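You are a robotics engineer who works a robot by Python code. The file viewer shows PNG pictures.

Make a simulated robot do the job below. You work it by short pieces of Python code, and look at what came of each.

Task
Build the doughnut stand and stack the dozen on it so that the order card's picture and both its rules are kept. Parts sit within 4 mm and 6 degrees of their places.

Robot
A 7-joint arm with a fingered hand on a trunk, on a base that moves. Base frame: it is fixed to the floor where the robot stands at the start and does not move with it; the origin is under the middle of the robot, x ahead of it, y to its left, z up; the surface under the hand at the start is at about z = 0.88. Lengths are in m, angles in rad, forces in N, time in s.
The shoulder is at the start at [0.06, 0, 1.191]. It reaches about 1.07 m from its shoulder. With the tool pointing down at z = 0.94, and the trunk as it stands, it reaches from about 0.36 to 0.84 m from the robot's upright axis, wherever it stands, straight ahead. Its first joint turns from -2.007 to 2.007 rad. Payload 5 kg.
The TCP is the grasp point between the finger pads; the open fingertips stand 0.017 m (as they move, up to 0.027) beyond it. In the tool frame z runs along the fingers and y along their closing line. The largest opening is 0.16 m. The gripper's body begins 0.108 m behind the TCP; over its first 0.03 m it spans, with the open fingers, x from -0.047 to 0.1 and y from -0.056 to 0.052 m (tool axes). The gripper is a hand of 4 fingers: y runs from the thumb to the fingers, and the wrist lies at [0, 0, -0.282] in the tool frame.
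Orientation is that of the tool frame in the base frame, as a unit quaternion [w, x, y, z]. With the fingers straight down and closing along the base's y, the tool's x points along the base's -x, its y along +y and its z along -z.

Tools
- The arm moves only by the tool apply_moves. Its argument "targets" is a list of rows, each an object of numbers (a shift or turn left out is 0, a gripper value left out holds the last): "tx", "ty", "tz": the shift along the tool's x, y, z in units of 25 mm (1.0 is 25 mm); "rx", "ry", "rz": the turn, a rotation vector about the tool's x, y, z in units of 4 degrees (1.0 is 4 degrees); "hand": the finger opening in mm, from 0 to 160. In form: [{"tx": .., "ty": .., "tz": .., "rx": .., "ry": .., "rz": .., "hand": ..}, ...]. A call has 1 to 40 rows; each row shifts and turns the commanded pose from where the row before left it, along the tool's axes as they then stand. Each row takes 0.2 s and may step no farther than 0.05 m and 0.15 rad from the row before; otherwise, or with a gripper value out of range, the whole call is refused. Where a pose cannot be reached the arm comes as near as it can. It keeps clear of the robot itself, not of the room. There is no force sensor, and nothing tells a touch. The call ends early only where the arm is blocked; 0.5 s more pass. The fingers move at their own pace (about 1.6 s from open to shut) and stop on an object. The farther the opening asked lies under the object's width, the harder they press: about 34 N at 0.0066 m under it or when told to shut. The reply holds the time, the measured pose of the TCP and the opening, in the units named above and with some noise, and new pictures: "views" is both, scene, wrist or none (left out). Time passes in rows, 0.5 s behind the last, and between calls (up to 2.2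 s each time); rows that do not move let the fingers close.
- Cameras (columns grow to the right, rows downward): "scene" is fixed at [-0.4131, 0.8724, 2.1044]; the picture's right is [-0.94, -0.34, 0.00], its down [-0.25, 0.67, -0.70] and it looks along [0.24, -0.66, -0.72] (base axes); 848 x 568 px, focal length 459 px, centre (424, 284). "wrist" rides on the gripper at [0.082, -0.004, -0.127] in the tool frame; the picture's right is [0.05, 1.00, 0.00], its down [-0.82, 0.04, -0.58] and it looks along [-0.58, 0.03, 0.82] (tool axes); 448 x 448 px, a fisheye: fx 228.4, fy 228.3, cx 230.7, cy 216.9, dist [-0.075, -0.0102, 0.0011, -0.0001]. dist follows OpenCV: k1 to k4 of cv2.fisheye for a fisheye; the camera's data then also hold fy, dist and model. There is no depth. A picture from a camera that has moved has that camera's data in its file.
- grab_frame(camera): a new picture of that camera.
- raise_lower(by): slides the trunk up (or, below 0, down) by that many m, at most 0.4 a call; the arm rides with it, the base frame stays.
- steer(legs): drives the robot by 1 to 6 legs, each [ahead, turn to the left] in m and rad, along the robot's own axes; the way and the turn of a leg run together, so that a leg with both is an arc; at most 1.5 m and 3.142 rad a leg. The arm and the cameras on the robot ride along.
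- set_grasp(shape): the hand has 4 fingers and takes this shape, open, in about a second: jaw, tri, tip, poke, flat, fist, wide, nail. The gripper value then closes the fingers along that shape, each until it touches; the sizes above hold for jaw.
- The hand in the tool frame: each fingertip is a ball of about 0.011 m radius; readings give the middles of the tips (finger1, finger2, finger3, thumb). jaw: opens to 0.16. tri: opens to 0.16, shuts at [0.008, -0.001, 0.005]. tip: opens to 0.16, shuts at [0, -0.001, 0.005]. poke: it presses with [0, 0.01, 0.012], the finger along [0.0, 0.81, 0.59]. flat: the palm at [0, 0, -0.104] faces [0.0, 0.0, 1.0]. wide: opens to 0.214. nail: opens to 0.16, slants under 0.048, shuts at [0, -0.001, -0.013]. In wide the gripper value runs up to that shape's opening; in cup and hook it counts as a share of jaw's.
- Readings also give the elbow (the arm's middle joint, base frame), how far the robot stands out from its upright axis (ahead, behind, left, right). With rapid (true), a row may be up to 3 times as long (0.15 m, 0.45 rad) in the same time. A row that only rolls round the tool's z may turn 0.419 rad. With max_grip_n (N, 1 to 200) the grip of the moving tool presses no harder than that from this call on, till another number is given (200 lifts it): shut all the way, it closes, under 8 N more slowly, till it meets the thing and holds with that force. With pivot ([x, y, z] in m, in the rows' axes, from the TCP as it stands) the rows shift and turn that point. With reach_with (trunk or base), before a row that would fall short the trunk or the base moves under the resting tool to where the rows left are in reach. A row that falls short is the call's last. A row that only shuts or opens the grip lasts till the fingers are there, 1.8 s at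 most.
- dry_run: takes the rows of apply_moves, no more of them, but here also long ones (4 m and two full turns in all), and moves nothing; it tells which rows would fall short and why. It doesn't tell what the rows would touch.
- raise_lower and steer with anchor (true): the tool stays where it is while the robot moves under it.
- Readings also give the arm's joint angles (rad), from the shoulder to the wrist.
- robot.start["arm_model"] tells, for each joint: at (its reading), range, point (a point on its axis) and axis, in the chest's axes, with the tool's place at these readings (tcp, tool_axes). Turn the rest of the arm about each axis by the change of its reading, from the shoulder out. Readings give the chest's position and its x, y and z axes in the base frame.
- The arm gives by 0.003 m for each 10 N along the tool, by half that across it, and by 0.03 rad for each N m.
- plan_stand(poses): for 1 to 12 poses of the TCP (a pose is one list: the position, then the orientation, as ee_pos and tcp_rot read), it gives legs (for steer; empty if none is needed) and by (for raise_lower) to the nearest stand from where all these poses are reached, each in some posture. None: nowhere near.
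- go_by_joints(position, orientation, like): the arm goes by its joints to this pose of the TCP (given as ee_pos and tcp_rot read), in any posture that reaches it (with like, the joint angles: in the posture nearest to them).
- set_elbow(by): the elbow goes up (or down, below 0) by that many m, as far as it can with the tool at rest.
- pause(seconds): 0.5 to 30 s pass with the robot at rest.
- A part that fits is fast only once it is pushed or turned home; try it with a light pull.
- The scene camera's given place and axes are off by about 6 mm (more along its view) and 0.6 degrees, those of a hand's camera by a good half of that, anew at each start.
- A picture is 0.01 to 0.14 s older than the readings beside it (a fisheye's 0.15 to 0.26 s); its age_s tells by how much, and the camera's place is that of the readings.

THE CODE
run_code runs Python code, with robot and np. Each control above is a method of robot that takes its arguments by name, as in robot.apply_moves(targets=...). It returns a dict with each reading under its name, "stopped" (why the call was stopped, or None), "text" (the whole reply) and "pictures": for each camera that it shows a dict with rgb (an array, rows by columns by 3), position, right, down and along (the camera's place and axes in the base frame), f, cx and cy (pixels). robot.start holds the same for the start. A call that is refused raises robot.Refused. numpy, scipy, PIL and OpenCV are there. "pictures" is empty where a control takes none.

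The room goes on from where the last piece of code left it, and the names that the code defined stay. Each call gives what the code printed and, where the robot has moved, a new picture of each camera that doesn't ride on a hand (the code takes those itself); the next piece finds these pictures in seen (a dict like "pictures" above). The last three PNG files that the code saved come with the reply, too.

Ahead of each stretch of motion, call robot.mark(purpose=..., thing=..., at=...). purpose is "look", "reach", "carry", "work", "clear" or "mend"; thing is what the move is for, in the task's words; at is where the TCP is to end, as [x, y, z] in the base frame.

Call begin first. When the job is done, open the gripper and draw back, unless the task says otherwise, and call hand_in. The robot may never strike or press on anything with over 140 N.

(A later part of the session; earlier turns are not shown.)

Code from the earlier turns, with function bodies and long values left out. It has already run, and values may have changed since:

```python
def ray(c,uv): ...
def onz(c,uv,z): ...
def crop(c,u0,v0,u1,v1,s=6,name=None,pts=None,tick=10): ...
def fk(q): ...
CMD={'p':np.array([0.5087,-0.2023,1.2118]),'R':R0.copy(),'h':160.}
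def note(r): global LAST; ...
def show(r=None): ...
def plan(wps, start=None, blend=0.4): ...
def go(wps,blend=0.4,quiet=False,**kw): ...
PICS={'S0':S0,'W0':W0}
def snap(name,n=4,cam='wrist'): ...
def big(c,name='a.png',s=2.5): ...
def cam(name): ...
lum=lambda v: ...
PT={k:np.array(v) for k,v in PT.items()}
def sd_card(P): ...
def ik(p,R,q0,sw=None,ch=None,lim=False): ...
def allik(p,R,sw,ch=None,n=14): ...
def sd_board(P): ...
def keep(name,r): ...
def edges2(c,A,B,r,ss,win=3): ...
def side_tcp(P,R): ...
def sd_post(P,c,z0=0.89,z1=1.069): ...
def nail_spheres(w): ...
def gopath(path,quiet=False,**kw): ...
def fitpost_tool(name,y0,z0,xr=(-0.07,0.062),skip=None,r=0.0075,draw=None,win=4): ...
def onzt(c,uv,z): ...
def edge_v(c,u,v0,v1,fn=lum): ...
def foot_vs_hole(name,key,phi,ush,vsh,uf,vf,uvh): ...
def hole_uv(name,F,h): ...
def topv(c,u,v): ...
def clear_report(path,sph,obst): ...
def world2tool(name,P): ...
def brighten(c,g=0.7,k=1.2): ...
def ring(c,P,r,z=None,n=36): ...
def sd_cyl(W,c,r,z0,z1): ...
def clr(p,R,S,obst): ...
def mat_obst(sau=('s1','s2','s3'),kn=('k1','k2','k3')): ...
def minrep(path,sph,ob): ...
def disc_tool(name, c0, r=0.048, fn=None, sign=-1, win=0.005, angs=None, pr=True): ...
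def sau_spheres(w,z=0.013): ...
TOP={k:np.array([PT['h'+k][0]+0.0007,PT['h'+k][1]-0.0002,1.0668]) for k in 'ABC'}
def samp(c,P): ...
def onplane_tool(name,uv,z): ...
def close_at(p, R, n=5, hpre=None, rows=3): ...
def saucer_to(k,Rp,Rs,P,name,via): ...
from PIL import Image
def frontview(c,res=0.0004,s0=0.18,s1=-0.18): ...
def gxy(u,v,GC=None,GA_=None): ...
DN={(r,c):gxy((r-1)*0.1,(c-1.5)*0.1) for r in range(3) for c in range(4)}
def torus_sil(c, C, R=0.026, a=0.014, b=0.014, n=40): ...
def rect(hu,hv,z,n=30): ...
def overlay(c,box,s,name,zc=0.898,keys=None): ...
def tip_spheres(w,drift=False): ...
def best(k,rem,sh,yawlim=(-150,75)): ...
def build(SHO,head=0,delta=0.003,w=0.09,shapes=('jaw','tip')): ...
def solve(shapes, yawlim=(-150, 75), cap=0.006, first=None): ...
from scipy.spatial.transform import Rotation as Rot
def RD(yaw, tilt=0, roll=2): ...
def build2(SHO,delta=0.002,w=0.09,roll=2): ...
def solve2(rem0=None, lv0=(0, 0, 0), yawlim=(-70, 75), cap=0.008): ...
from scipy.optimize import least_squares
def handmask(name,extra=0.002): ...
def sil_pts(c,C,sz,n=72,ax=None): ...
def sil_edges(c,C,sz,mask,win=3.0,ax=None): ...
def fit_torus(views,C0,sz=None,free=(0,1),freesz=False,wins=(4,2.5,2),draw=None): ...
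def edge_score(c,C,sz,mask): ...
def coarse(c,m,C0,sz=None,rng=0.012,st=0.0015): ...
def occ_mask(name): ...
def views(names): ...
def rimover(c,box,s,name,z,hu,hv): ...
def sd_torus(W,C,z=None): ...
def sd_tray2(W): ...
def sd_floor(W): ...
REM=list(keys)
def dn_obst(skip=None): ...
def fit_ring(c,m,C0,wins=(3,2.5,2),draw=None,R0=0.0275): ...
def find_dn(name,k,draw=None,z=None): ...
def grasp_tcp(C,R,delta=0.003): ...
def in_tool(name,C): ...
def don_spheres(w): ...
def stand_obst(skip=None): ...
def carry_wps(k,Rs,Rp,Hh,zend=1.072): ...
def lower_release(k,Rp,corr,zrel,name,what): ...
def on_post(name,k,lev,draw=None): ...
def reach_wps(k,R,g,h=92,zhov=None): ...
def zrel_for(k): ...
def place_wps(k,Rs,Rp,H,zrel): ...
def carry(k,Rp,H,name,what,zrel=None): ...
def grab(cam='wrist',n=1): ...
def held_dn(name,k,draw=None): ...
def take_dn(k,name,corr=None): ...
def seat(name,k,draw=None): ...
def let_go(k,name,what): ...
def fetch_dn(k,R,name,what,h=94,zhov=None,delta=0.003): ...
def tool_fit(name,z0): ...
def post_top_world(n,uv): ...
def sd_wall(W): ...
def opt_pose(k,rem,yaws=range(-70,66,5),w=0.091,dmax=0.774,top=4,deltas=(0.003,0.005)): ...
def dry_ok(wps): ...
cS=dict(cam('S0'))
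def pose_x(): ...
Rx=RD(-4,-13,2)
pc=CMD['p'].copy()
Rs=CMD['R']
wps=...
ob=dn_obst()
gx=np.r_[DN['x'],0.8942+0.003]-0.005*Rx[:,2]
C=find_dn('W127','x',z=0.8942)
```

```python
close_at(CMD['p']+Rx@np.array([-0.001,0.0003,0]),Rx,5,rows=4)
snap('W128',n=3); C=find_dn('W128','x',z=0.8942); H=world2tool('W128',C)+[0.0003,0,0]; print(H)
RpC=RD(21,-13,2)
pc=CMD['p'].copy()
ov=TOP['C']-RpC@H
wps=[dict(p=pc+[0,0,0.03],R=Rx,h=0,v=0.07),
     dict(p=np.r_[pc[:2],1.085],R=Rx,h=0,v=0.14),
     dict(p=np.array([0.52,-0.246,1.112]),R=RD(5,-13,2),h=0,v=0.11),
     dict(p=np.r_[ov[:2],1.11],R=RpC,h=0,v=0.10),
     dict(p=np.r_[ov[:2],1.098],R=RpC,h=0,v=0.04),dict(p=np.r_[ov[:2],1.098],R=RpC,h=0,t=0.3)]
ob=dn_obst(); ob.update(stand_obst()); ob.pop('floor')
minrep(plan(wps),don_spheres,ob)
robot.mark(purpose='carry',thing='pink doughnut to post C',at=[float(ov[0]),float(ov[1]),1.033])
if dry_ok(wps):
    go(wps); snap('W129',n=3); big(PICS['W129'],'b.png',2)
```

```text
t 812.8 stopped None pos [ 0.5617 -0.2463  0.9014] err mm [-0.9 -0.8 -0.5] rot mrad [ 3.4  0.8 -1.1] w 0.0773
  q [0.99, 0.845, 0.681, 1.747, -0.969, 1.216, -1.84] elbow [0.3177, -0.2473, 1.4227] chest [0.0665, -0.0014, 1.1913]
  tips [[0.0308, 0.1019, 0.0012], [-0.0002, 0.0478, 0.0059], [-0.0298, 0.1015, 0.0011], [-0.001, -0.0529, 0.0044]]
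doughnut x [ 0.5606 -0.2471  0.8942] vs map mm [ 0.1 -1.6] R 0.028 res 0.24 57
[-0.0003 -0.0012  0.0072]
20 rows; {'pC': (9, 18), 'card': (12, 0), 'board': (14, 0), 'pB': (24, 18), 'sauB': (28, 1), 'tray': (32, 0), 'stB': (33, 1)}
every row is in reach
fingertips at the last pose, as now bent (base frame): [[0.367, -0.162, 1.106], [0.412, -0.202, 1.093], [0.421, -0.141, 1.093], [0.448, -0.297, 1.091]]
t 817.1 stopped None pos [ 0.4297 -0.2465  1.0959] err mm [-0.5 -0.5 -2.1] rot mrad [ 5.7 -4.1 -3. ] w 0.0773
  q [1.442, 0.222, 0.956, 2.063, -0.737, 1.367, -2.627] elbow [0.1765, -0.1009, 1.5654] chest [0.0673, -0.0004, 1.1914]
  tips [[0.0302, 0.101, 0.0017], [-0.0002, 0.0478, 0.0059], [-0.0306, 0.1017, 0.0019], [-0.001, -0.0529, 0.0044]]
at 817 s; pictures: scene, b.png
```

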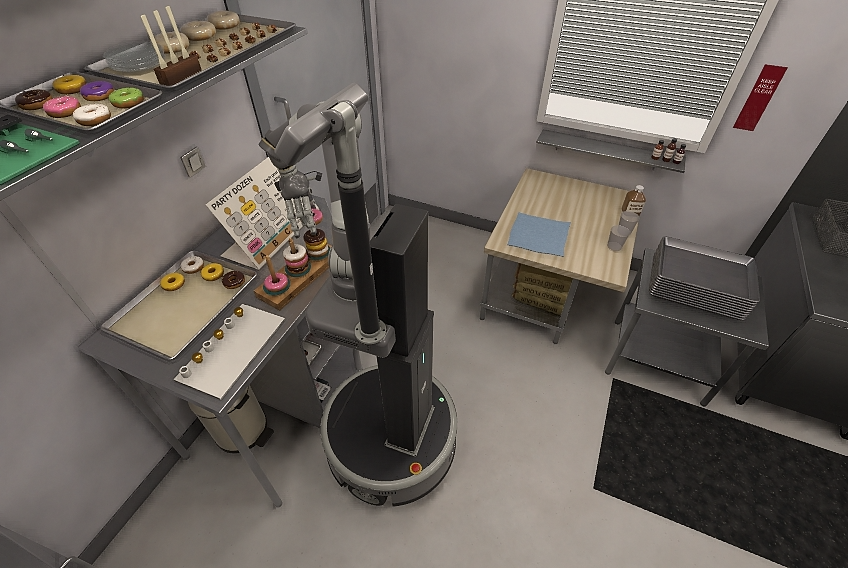

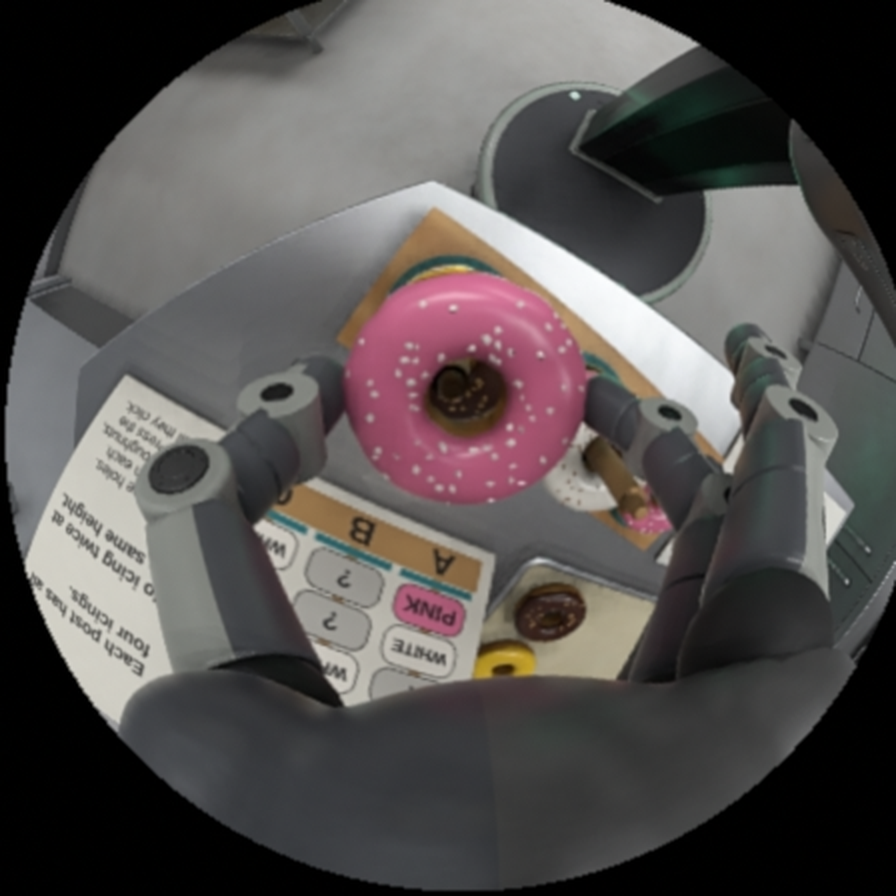

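```python
c=cam('W129')
crop(brighten(c,0.55,1.3),205,168,265,228,s=14,name='a.png',tick=5,pts=ring(c,TOP['C'],0.0045,n=16))
print(onz(c,(226,191.5),1.0668),TOP['C'],onz(c,(317.5,255),1.0668),TOP['B'])
print(onz(cam('W125'),(231.3,245.0),1.0668))
```

```text
[ 0.433  -0.25    1.0668] [ 0.4293 -0.2474  1.0668] [ 0.4551 -0.145   1.0668] [ 0.4565 -0.1402  1.0668]
[ 0.4355 -0.2507  1.0668]
at 817 s; pictures: a.png
```

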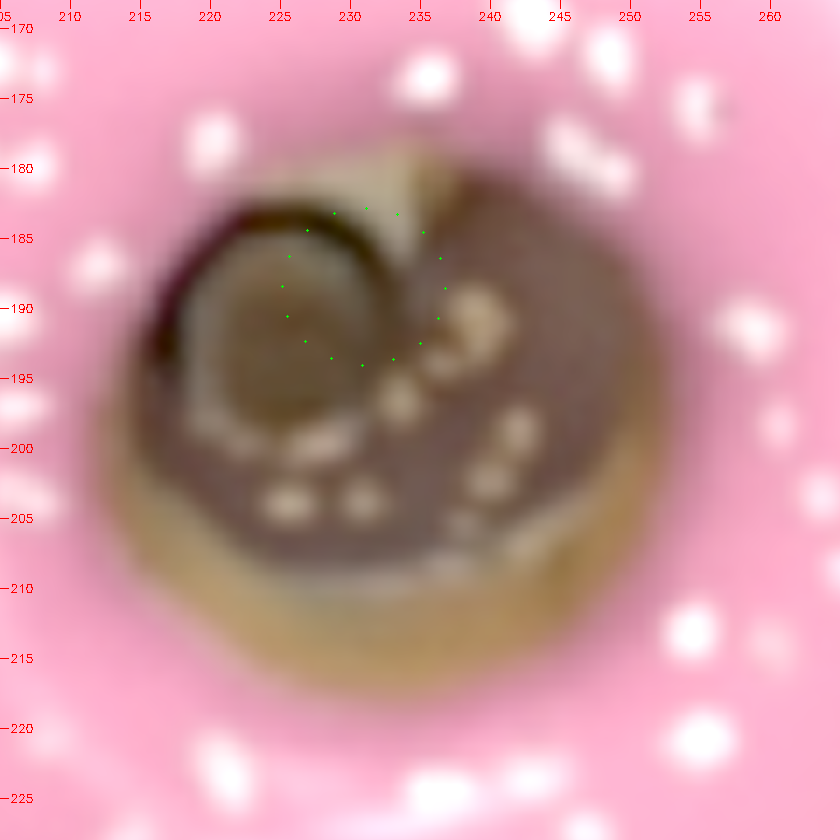

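```python
TOP['C'][:2]=onz(c,(225.3,193.7),1.0668)[:2]; print(TOP['C'])
top=TOP['C']-RpC@H
tgt=np.array([0.4308,-0.2485]); zr=1.023-(RpC@H)[2]+0.002
end=np.r_[tgt-(RpC@H)[:2],zr]; print(end)
go([dict(p=np.r_[top[:2]-[0.001,0],1.092],R=RpC,h=0,v=0.03),dict(p=np.r_[top[:2]-[0.001,0],1.058],R=RpC,h=0,v=0.06),dict(p=end,R=RpC,h=0,v=0.045),dict(p=end,R=RpC,h=0,t=0.2)])
snap('W130',n=3); crop(brighten(PICS['W130'],0.8,1.05),130,105,350,345,s=4,name='a.png')
```

```text
[ 0.4349 -0.2497  1.0668]
[ 0.4317 -0.2471  1.0321]
t 819.4 stopped None pos [ 0.4328 -0.2466  1.032 ] err mm [ 1.1  0.5 -0.1] rot mrad [ 5.7 -4.1 -3. ] w 0.0773
  q [1.353, 0.358, 0.888, 2.121, -0.822, 1.215, -2.436] elbow [0.1929, -0.145, 1.5463] chest [0.067, -0.0002, 1.1915]
  tips [[0.0302, 0.101, 0.0017], [-0.0002, 0.0478, 0.0059], [-0.0306, 0.1017, 0.0019], [-0.001, -0.0529, 0.0044]]
at 819 s; pictures: scene, a.png
```

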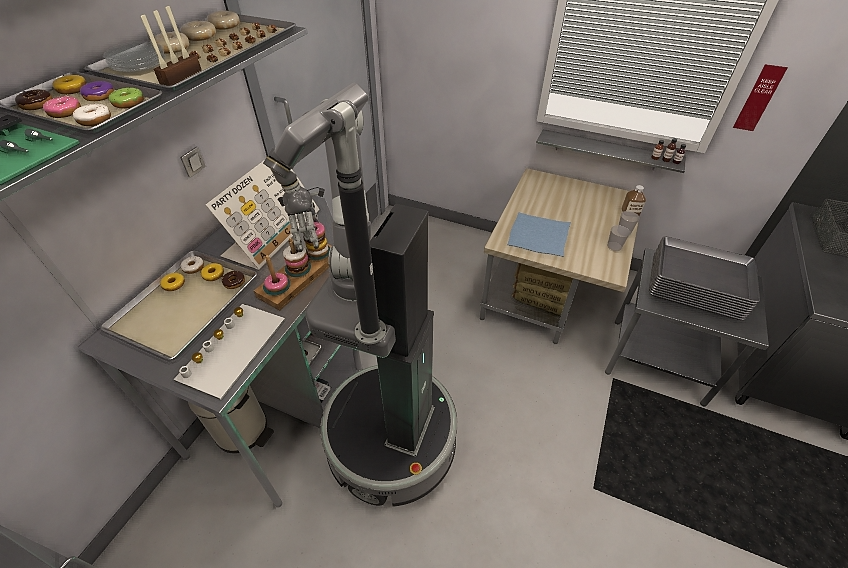

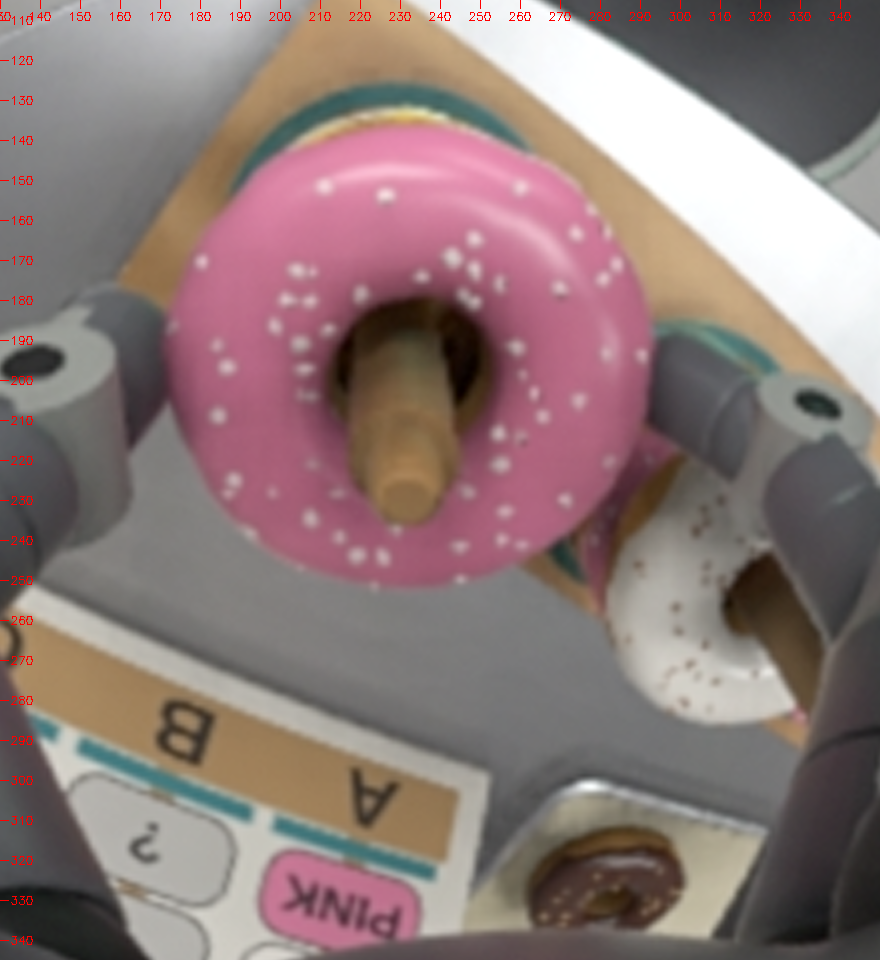

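```python
let_go('C','W131','pink doughnut on post C')
DN.pop('x')
c=cam('W129')
crop(brighten(c,0.8,1.1),290,215,345,275,s=16,name='a.png',tick=5,pts=ring(c,TOP['B'],0.0045,n=16)+ring(c,TOP['B'],0.0075,z=1.0548,n=24))
snap('S131',n=10,cam='scene')
a_=PICS['S88']['rgb'][228:275,255:305]; b_=PICS['S131']['rgb'][228:275,255:305]
Image.fromarray(np.hstack([a_,b_]).astype(np.uint8)).resize((100*12,47*12),Image.BICUBIC).save('b.png')
```

```text
on post C level 4 z 1.0267 expected 1.0223 off axis mm [1.1 1.8] [1.9 0.9] res 0.25 53
at 821 s; pictures: scene, c.png, a.png, b.png
```

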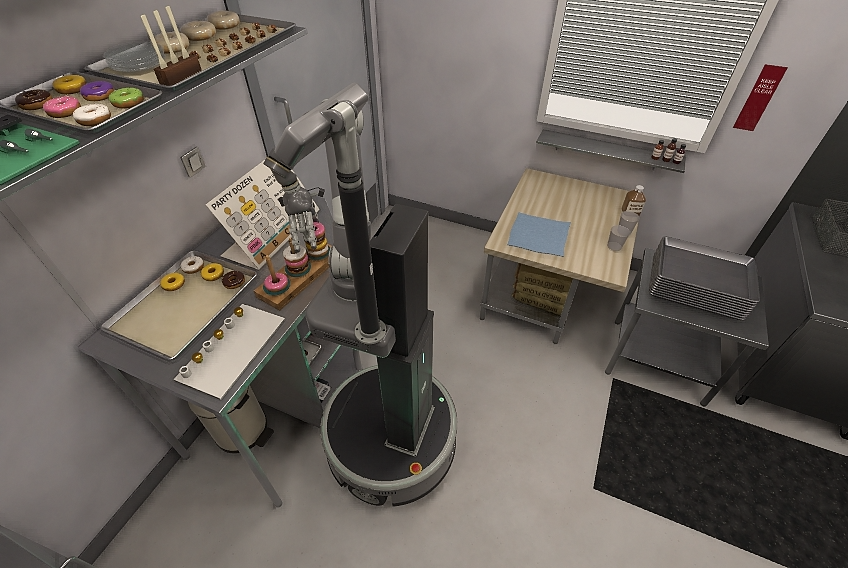

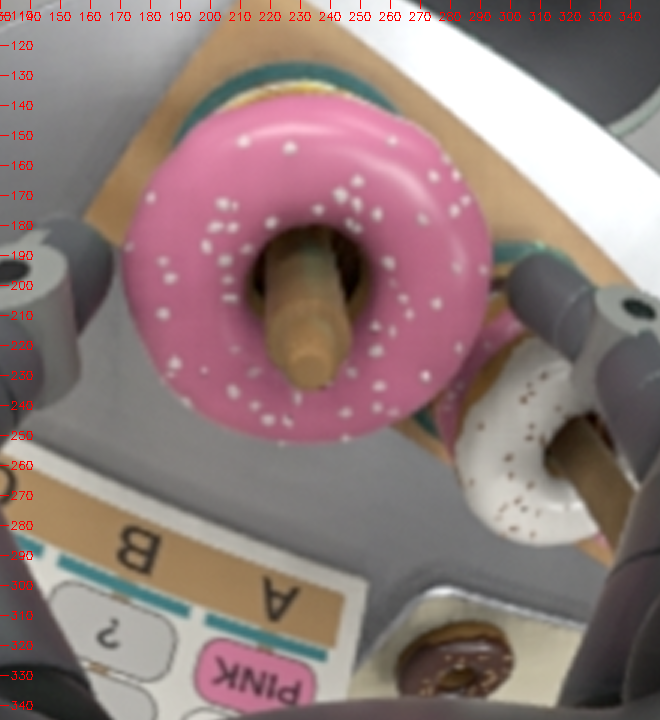

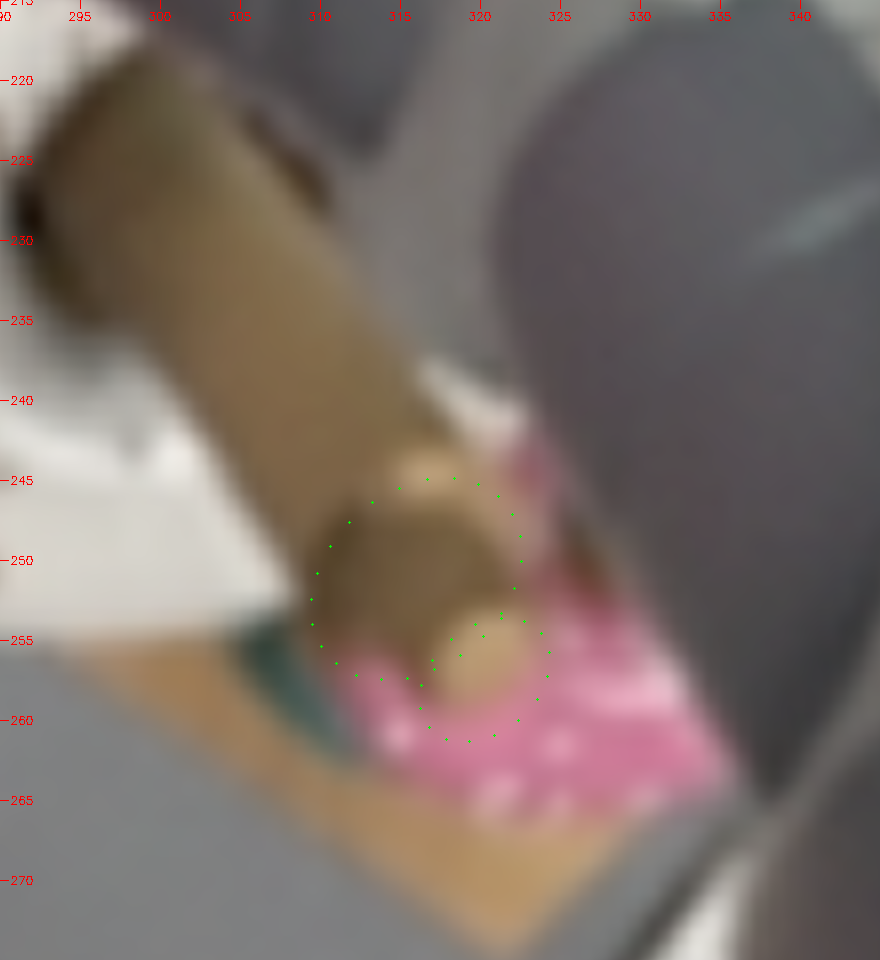

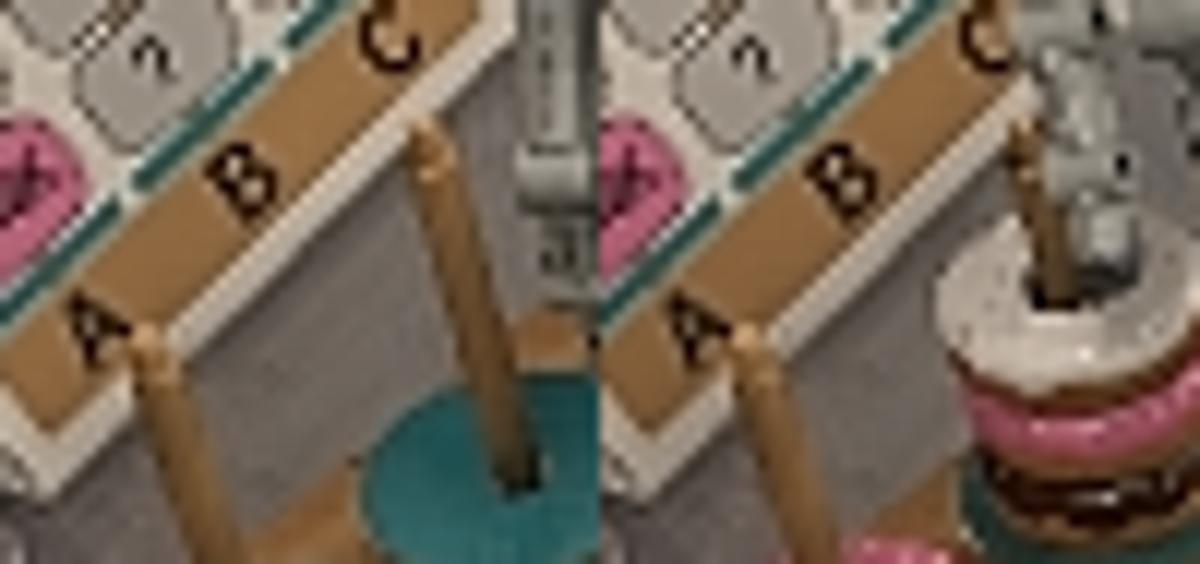

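```python
TOP['B'][:2]=(0.4553,-0.1405)
print(REM, opt_pose((2,1),REM,range(10,46,3)))
Rd=RD(28,0,2); g=grasp_tcp(DN[2,1],Rd)
pc=CMD['p'].copy(); Rs=CMD['R']
wps=[dict(p=np.r_[pc[:2],1.092],R=Rs,h=92,v=0.15),
     dict(p=np.array([0.46,-0.215,1.113]),R=RD(22,-11,2),h=92,v=0.18),
     dict(p=np.array([0.60,-0.02,1.105]),R=RD(26,-4,2),h=92,v=0.22),
     dict(p=np.array([0.76,0.05,1.04]),R=Rd,h=92,v=0.23),
     dict(p=np.r_[g[:2]-[0.01,0],0.975],R=Rd,h=92,v=0.2),
     dict(p=g+[0,0,0.03],R=Rd,h=92,v=0.14),dict(p=g,R=Rd,h=92,v=0.06),dict(p=g,R=Rd,h=92,t=0.3)]
ob=dn_obst(); ob.update(stand_obst())
minrep(plan(wps),tip_spheres,ob); print(min(clr(p,R,tip_spheres(0.092),{'card':sd_card})['card'] for p,R,h in plan(wps)))
dry_ok(wps)
```

```text
[(0, 0), (1, 0), (2, 0), (2, 1)] [(9.2, 'floor', 28, 0, 0, 0.003), (8.0, 'tray', 31, 0, 0, 0.003), (7.7, 'floor', 28, 0, 2, 0.003), (8.0, 'tray', 31, 2, 0, 0.003)]
24 rows; {'pB': (3, 0), 'floor': (3, 22), 'stC': (3, 0), 'd21': (6, 22), 'd20': (9, 22), 'tray': (9, 22), 'wall': (11, 19)}
0.07133904902634601
every row is in reach
fingertips at the last pose, as now bent (base frame): [[0.795, 0.154, 0.922], [0.853, 0.109, 0.9], [0.848, 0.183, 0.924], [0.906, 0.008, 0.898]]
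at 821 s; pictures: scene
```

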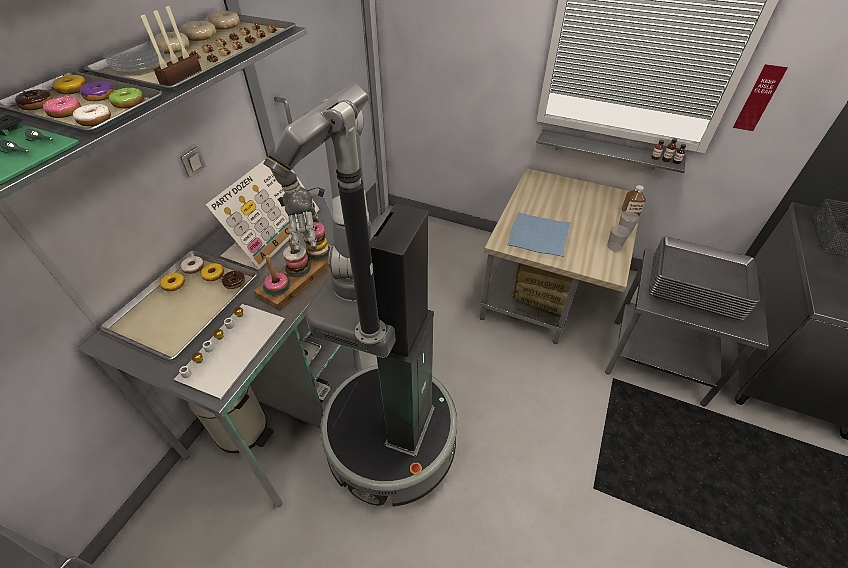

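```python
robot.mark(purpose='reach',thing='yellow doughnut',at=g.tolist())
go(wps); snap('W132',n=3); big(PICS['W132'],'b.png',2); held_dn('W132',(2,1))
```

```text
t 826.1 stopped None pos [0.8796 0.0592 0.9046] err mm [ 0.6 -0.5  0.9] rot mrad [ 6.5 -0.9  0.2] w 0.0923
  q [0.169, 1.299, 0.71, 0.721, -1.121, 1.538, -2.227] elbow [0.5054, -0.0376, 1.2696] chest [0.0674, -0.0003, 1.1914]
  tips [[0.0297, 0.1219, -0.0122], [-0.0007, 0.0563, 0.0065], [-0.0293, 0.1233, -0.0149], [-0.0002, -0.0578, 0.0034]]
in hand [0.7 1.5 9. ] res 0.22 45
at 826 s; pictures: scene, b.png
```

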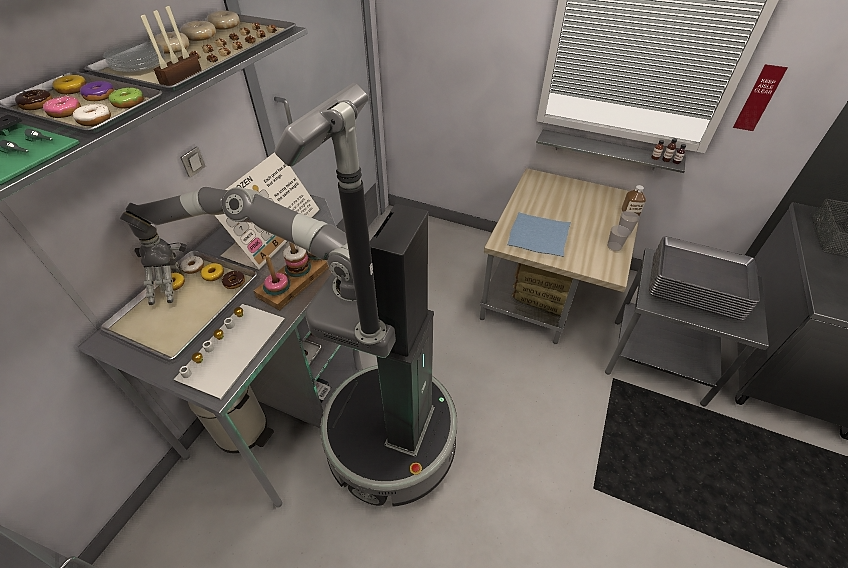

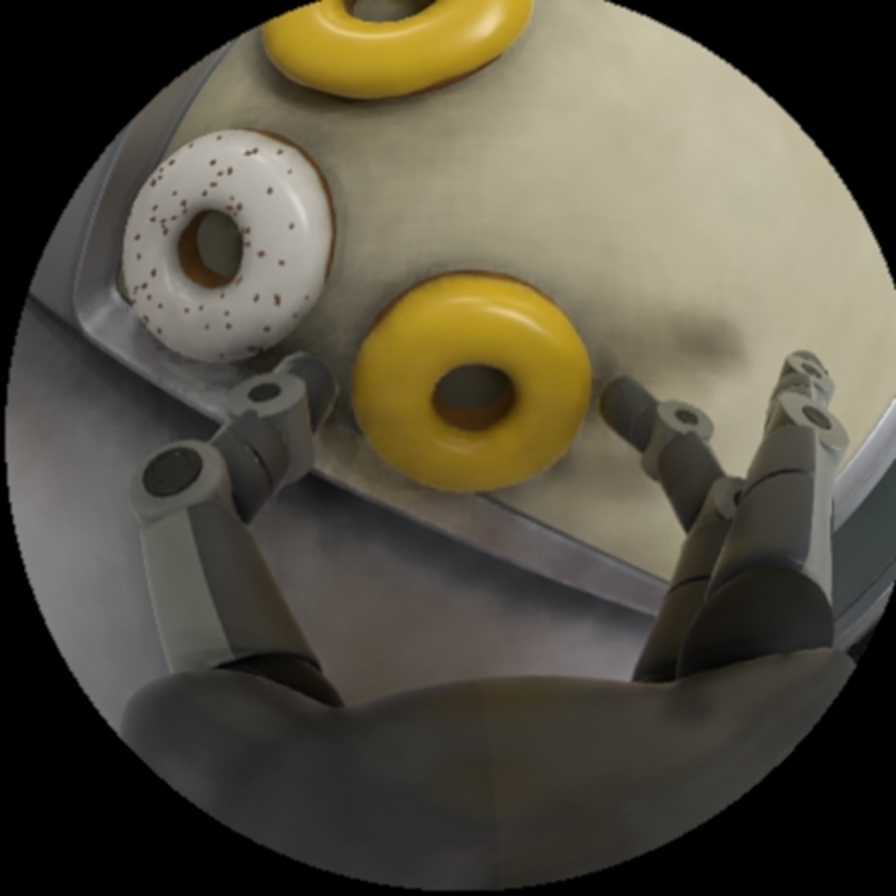

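```python
H=take_dn((2,1),'W133')
C=find_dn('W133',(2,0)); DN[2,0]=C[:2]
def carry_above(k,Rp,H,name,what,via):
    pc=CMD['p'].copy(); Rs=CMD['R']; ov=TOP[k]-Rp@H
    wps=[dict(p=pc+[-0.003,0,0.035],R=Rs,h=0,v=0.10)]+via+[
         dict(p=np.r_[ov[:2]+[0.012,0.008],1.11],R=Rp,h=0,v=0.12),
         dict(p=np.r_[ov[:2],1.099],R=Rp,h=0,v=0.05),dict(p=np.r_[ov[:2],1.099],R=Rp,h=0,t=0.2)]
    ob=dn_obst(); ob.update(stand_obst(k)); ob.pop('floor')
    minrep(plan(wps),don_spheres,ob)
    return wps
RpB=RD(26,0,2)
wps=carry_above('B',RpB,H,'W134','',[dict(p=np.array([0.78,0.05,1.02]),R=CMD['R'],h=0,v=0.18),dict(p=np.array([0.61,-0.02,1.108]),R=RpB,h=0,v=0.2)])
ok=dry_ok(wps)
```

```text
t 828.0 stopped None pos [0.8795 0.0591 0.9046] err mm [ 0.5 -0.6  0.9] rot mrad [ 6.5 -0.9  0.2] w 0.0747
  q [0.169, 1.299, 0.71, 0.721, -1.121, 1.536, -2.225] elbow [0.5054, -0.0376, 1.2696] chest [0.0673, -0.0002, 1.1914]
  tips [[0.0303, 0.1073, -0.0007], [0.0001, 0.0472, 0.0059], [-0.0291, 0.1045, 0.0002], [0.0001, -0.0505, 0.0044]]
in hand [ 0.2 -0.   8.9] res 0.04 33
doughnut (2, 0) [ 0.8726 -0.0425  0.8957] vs map mm [1.5 0.1] R 0.0283 res 0.26 71
23 rows; {'wall': (11, 0), 'd20': (12, 0), 'tray': (14, 0), 'pB': (14, 21), 'pA': (28, 16), 'stC': (54, 21), 'd10': (60, 3)}
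every row is in reach
fingertips at the last pose, as now bent (base frame): [[0.382, -0.058, 1.103], [0.435, -0.099, 1.094], [0.437, -0.035, 1.102], [0.478, -0.187, 1.092]]
at 828 s; pictures: scene
```

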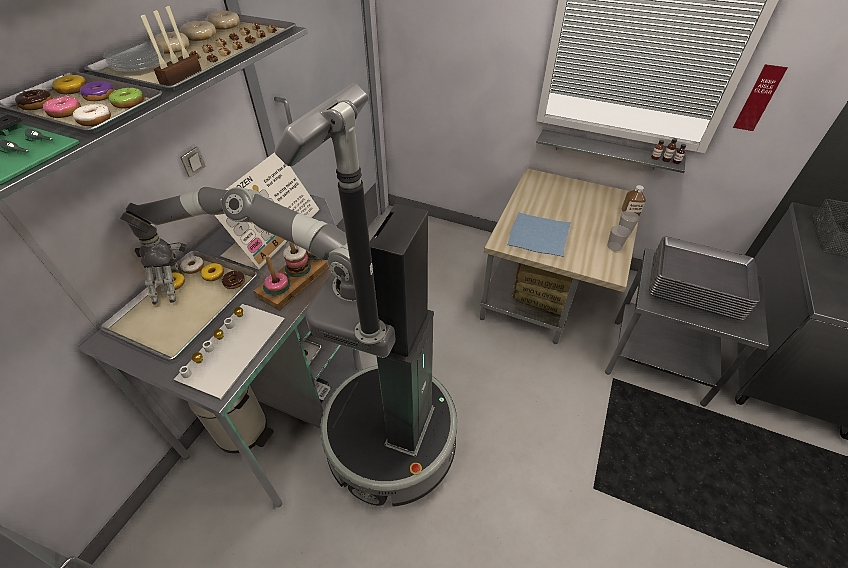

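```python
robot.mark(purpose='carry',thing='yellow doughnut to post B',at=[float(TOP['B'][0]),float(TOP['B'][1]),1.035])
go(wps); snap('W134',n=3); big(PICS['W134'],'b.png',2)
```

```text
t 832.7 stopped None pos [ 0.4564 -0.1401  1.0979] err mm [ 0.8  0.6 -1.1] rot mrad [ 6.7 -2.4  0.2] w 0.0746
  q [1.555, -0.089, 1.089, 2.243, -0.182, 1.141, -2.88] elbow [0.1645, 0.0177, 1.5776] chest [0.0672, -0.0004, 1.1911]
  tips [[0.0306, 0.1066, 0.0001], [0.0001, 0.0472, 0.0059], [-0.0306, 0.1005, 0.0022], [0.0001, -0.0505, 0.0044]]
at 833 s; pictures: scene, b.png
```

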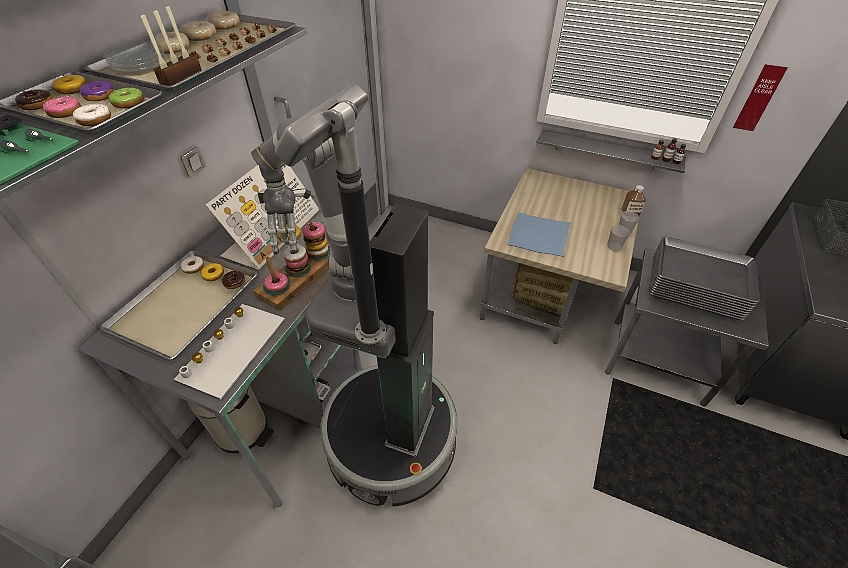

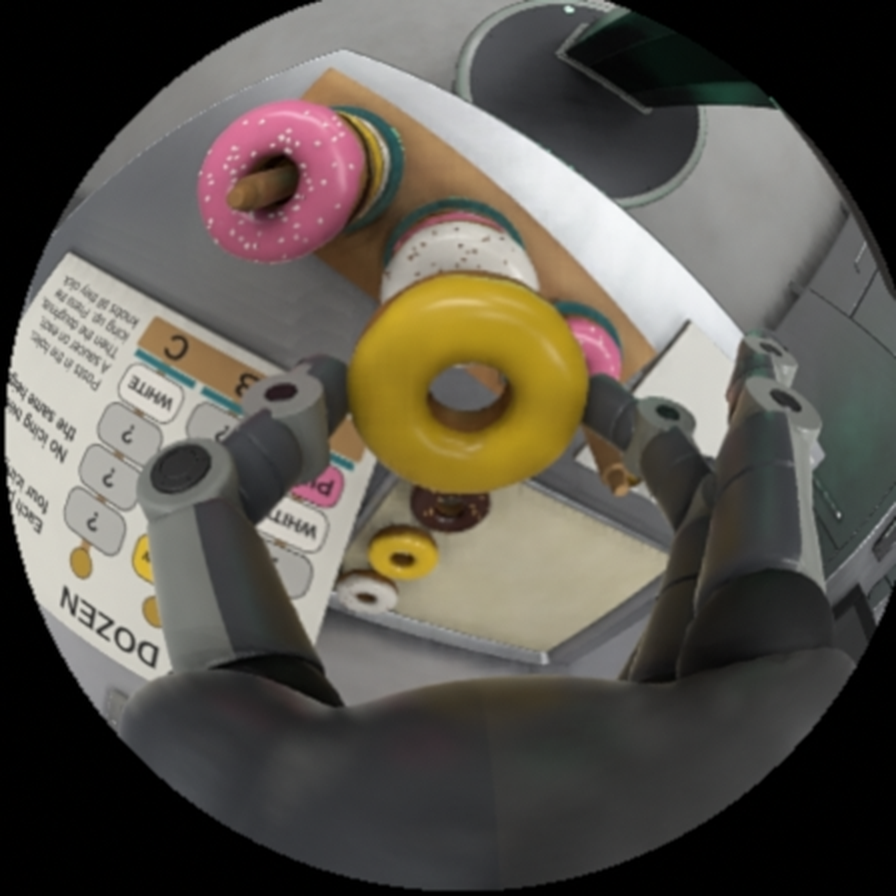

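```python
def on_wall(c,uv):
    o=np.array(c['position']); d=np.asarray(ray(c,uv)).reshape(3)
    t=((0.973-0.052*0.37)+0.052*o[1]-o[0])/(d[0]-0.052*d[1]); return o+t*d
crop(brighten(cam('W58')),260,0,400,70,s=7,name='a.png')
for n,uv in (('W58',(328,19.5)),('W59',(333,19)),):
    P=on_wall(cam(n),uv); print(n,P, onz(cS,(307,33),P[2]), onz(cS,(0,195),P[2]))
# arm outline along a path for a given trunk rise
def armpts(q,rise=0):
    t,R,pts=fk(np.array(q)); ch=np.array([0.0675,0,1.1914+rise]); return t+ch,pts+ch
print(armpts(LAST['joint angles']))
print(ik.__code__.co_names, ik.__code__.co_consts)
```

```text
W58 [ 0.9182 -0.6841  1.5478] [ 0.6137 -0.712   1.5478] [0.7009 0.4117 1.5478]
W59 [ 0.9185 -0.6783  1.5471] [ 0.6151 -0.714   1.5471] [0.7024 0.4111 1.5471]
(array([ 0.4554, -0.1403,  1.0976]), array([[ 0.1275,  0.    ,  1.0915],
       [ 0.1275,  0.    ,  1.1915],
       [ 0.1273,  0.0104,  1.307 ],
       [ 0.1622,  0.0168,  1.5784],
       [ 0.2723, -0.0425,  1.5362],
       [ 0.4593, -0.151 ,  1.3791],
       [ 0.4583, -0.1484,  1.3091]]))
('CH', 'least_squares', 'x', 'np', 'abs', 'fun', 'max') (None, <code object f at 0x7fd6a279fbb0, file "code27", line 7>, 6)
at 833 s; pictures: a.png
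```

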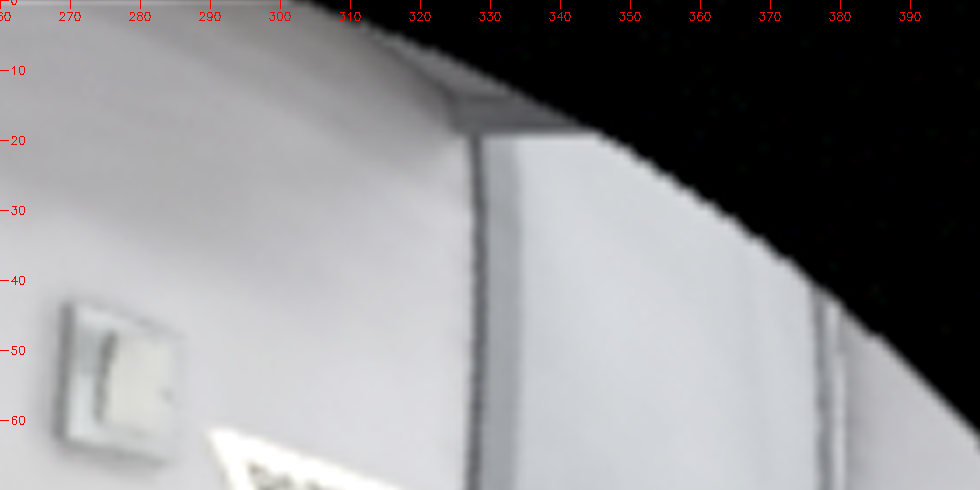

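```python
zr=1.0245+H[2]+0.002
dz=zr-(CMD['p'][2]-0.0006); print(dz)
ch0=np.array(LAST['chest position'])
r=robot.raise_lower(by=float(dz)); note(r); CMD['p']=CMD['p']+[0,0,dz]; show(r)
snap('W135',n=3); crop(brighten(PICS['W135'],0.8,1.05),130,105,350,345,s=4,name='a.png')
```

```text
-0.06299233151241457
t 834.0 stopped None pos [ 0.4565 -0.1421  1.0344] err mm [ 0.9 -1.4 -1.6] rot mrad [ 4.3 -0.9  0.2] w 0.0746
  q [1.511, -0.084, 1.049, 2.241, -0.192, 1.141, -2.871] elbow [0.1613, 0.015, 1.5155] chest [0.0691, 0.0002, 1.1288]
  tips [[0.0306, 0.1066, 0.0001], [0.0001, 0.0472, 0.0059], [-0.0306, 0.1005, 0.0022], [0.0001, -0.0505, 0.0044]]
at 834 s; pictures: scene, a.png
```

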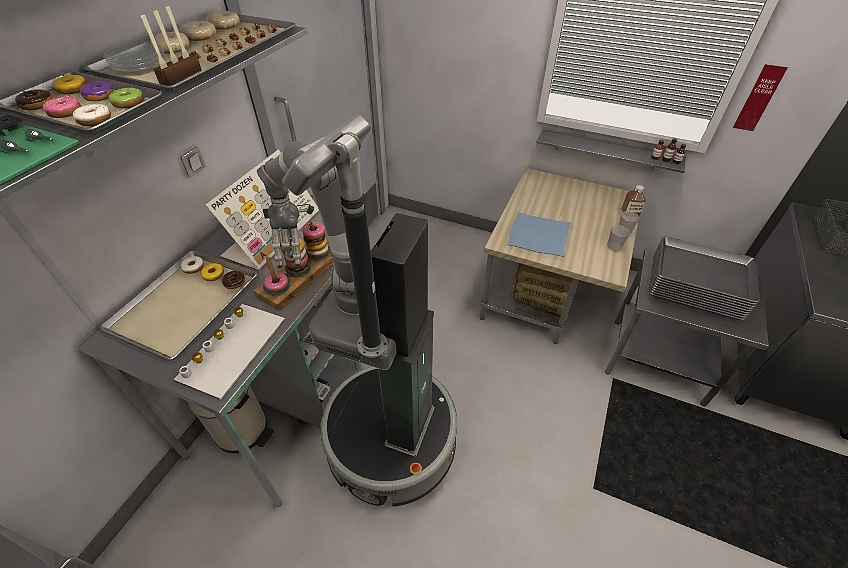

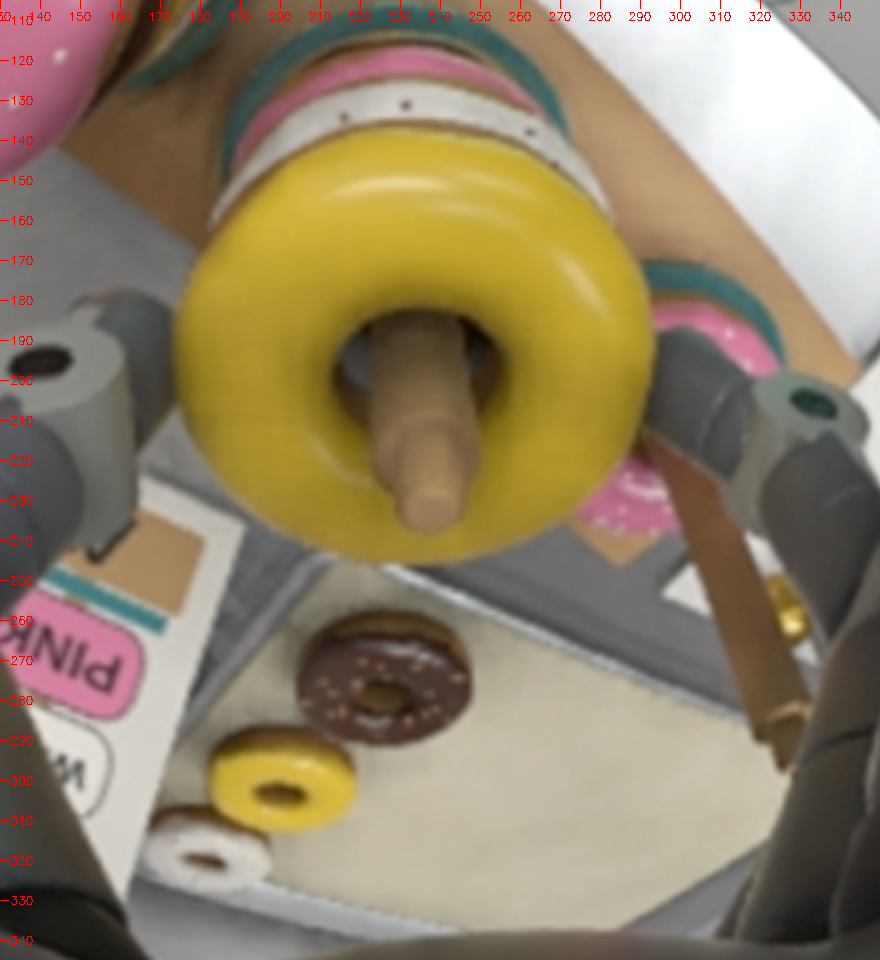

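```python
let_go('B','W136','yellow doughnut on post B')
print('switch',[np.round(on_wall(cam('W58'),uv),3) for uv in ((269,43),(286,49),(269,62),(285,66))])
def ik_plane(p,R,rise):
    ch=np.array([0.0675,0,1.1914+rise])
    def f(q):
        t,Rq,pts=fk(q); return np.r_[(t+ch-p)*10,Rot.from_matrix(Rq.T@R).as_rotvec(),q[2]]
    o=least_squares(f,[0.1,0.4,0,2.0,-0.1,1.0,-2.4]); return o.x,np.abs(o.fun).max()
for rise in (0,0.06,0.10,0.14,0.18):
    print('rise',rise)
    for nm,p,R in (('A',np.r_[TOP['A'][:2],1.11],RD(35)),('A tilt6',np.r_[TOP['A'][:2],1.11],RD(35,6)),('B',np.r_[TOP['B'][:2],1.11],RD(20)),('A low',np.r_[TOP['A'][:2],0.975],RD(35,6)),('20',np.r_[DN[2,0],0.905],RD(38,5))):
        q,e=ik_plane(p,R,rise); t,pts=armpts(q,rise); print('   ',nm,np.round(q,2),round(e,3),'elbow',np.round(pts[3],2))
```

```text
on post B level 4 z 1.0242 expected 1.0223 off axis mm [2.2 0.5] [3.8 1.1] res 0.28 55
switch [array([ 0.941, -0.244,  1.23 ]), array([ 0.936, -0.339,  1.227]), array([ 0.941, -0.25 ,  1.15 ]), array([ 0.936, -0.34 ,  1.15 ])]
rise 0
    A [ 0.12 -0.06 -0.    2.23 -0.29  1.17 -2.64] 0.0 elbow [ 0.14 -0.    1.58]
    A tilt6 [ 0.18 -0.12  0.    2.29 -0.17  1.08 -2.73] 0.0 elbow [0.12 0.   1.58]
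    B [ 0.42 -0.06  0.    2.23 -0.29  1.17 -2.68] 0.0 elbow [ 0.14 -0.01  1.58]
    A low [ 0.18  0.16  0.    2.43  0.05  0.6  -2.69] 0.0 elbow [ 0.22 -0.02  1.57]
    20 [ 0.09  1.12 -0.    0.91 -0.25  1.26 -2.72] 0.0 elbow [ 0.49 -0.03  1.33]
rise 0.06
    A [ 0.12  0.03 -0.    2.31 -0.22  0.96 -2.58] 0.0 elbow [ 0.18 -0.01  1.64]
    A tilt6 [ 0.18 -0.01  0.    2.37 -0.08  0.87 -2.7 ] 0.0 elbow [ 0.16 -0.01  1.64]
    B [ 0.42  0.04 -0.    2.3  -0.22  0.96 -2.62] 0.0 elbow [ 0.18 -0.02  1.64]
    A low [ 0.18  0.32  0.    2.44  0.2   0.39 -2.74] 0.0 elbow [ 0.28 -0.03  1.61]
    20 [ 0.09  1.21  0.    0.89 -0.22  1.17 -2.7 ] 0.0 elbow [ 0.5  -0.03  1.35]
rise 0.1
    A [ 0.12  0.11 -0.    2.34 -0.17  0.82 -2.55] 0.0 elbow [ 0.21 -0.01  1.67]
    A tilt6 [ 0.18  0.07 -0.    2.4  -0.02  0.72 -2.69] 0.0 elbow [ 0.19 -0.01  1.67]
    B [ 0.42  0.12 -0.    2.34 -0.18  0.83 -2.59] 0.0 elbow [ 0.2  -0.03  1.67]
    A low [ 0.18  0.44 -0.    2.44  0.37  0.27 -2.86] 0.0 elbow [ 0.33 -0.04  1.62]
    20 [ 0.09  1.28 -0.    0.86 -0.2   1.13 -2.69] 0.0 elbow [ 0.51 -0.03  1.36]
rise 0.14
    A [ 0.12  0.21 -0.    2.37 -0.13  0.68 -2.52] 0.0 elbow [ 0.24 -0.01  1.7 ]
    A tilt6 [ 0.18  0.17 -0.    2.43  0.06  0.58 -2.69] 0.0 elbow [ 0.23 -0.02  1.71]
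    B [ 0.42  0.21  0.    2.37 -0.13  0.69 -2.56] 0.0 elbow [ 0.24 -0.05  1.7 ]
    A low [ 0.18  0.56 -0.    2.42  0.7   0.17 -3.14] 0.0 elbow [ 0.36 -0.04  1.64]
    20 [ 0.09  1.36  0.    0.8  -0.19  1.1  -2.68] 0.0 elbow [ 0.51 -0.03  1.37]
rise 0.18
    A [ 0.12  0.31  0.    2.38 -0.08  0.55 -2.49] 0.0 elbow [ 0.28 -0.02  1.73]
    A tilt6 [ 0.18  0.28  0.    2.44  0.15  0.44 -2.72] 0.0 elbow [ 0.27 -0.03  1.73]
    B [ 0.42  0.31 -0.    2.38 -0.09  0.55 -2.53] 0.0 elbow [ 0.27 -0.06  1.73]
    A low [ 0.18  0.69  0.    2.39  1.4   0.12 -3.82] 0.0 elbow [ 0.4  -0.05  1.64]
    20 [ 0.09  1.46 -0.    0.72 -0.19  1.09 -2.68] 0.0 elbow [ 0.51 -0.03  1.38]
at 836 s; pictures: scene, c.png
```

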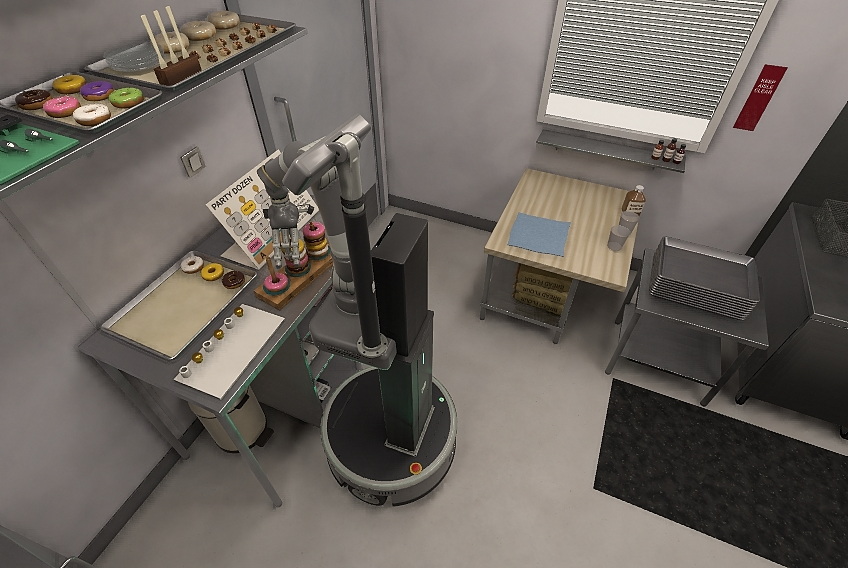

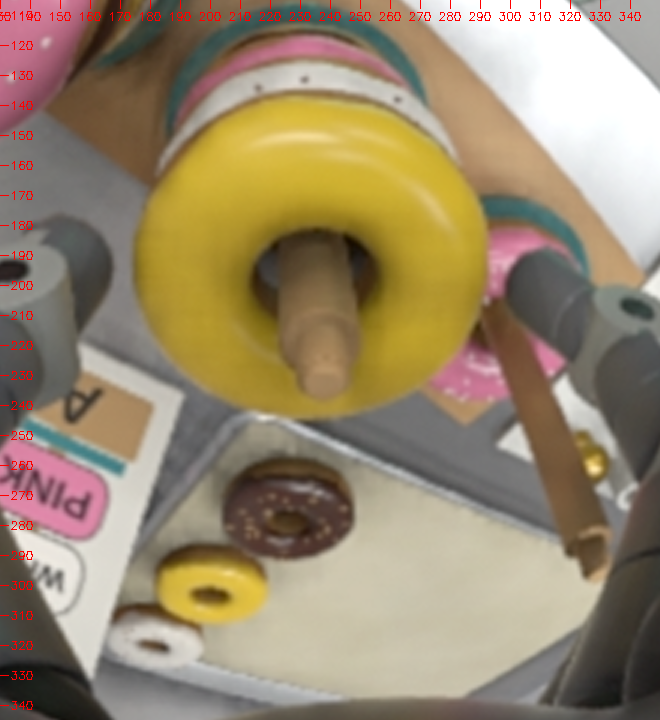

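```python
print('tip B',onz(cam('W136'),(237.7,231.3),1.0668),PT['hB'])
print([round(float(sd_card(np.array([[x,-0.2,1.0]]))[0]),3) for x in np.arange(0.6,0.95,0.03)])
print([round(float(sd_card(np.array([[0.8,y,0.95]]))[0]),3) for y in np.arange(-0.2,0.0,0.02)])
print('plate rear-left',onz(cS,(220,255),0.882))
crop(brighten(cam('W58')),270,55,350,180,s=8,name='a.png')
crop(brighten(cam('W61')),270,55,350,200,s=7,name='b.png')
for n,uv in (('W58',(291.5,143.5)),('W58',(305,150)),('W61',(296,158))): print(n,onz(cam(n),uv,0.883))
```

```text
tip B [ 0.4548 -0.1421  1.0668] [ 0.4542 -0.1415  0.9151]
[0.074, 0.048, 0.023, -0.001, 0.025, 0.05, 0.076, 0.102, 0.127, 0.153, 0.179, 0.204]
[0.119, 0.117, 0.116, 0.114, 0.113, 0.115, 0.121, 0.129, 0.14, 0.152]
plate rear-left [ 0.815  -0.1355  0.882 ]
W58 [ 0.7894 -0.2095  0.883 ]
W58 [ 0.7316 -0.196   0.883 ]
W61 [ 0.7741 -0.1806  0.883 ]
at 836 s; pictures: a.png, b.png
```

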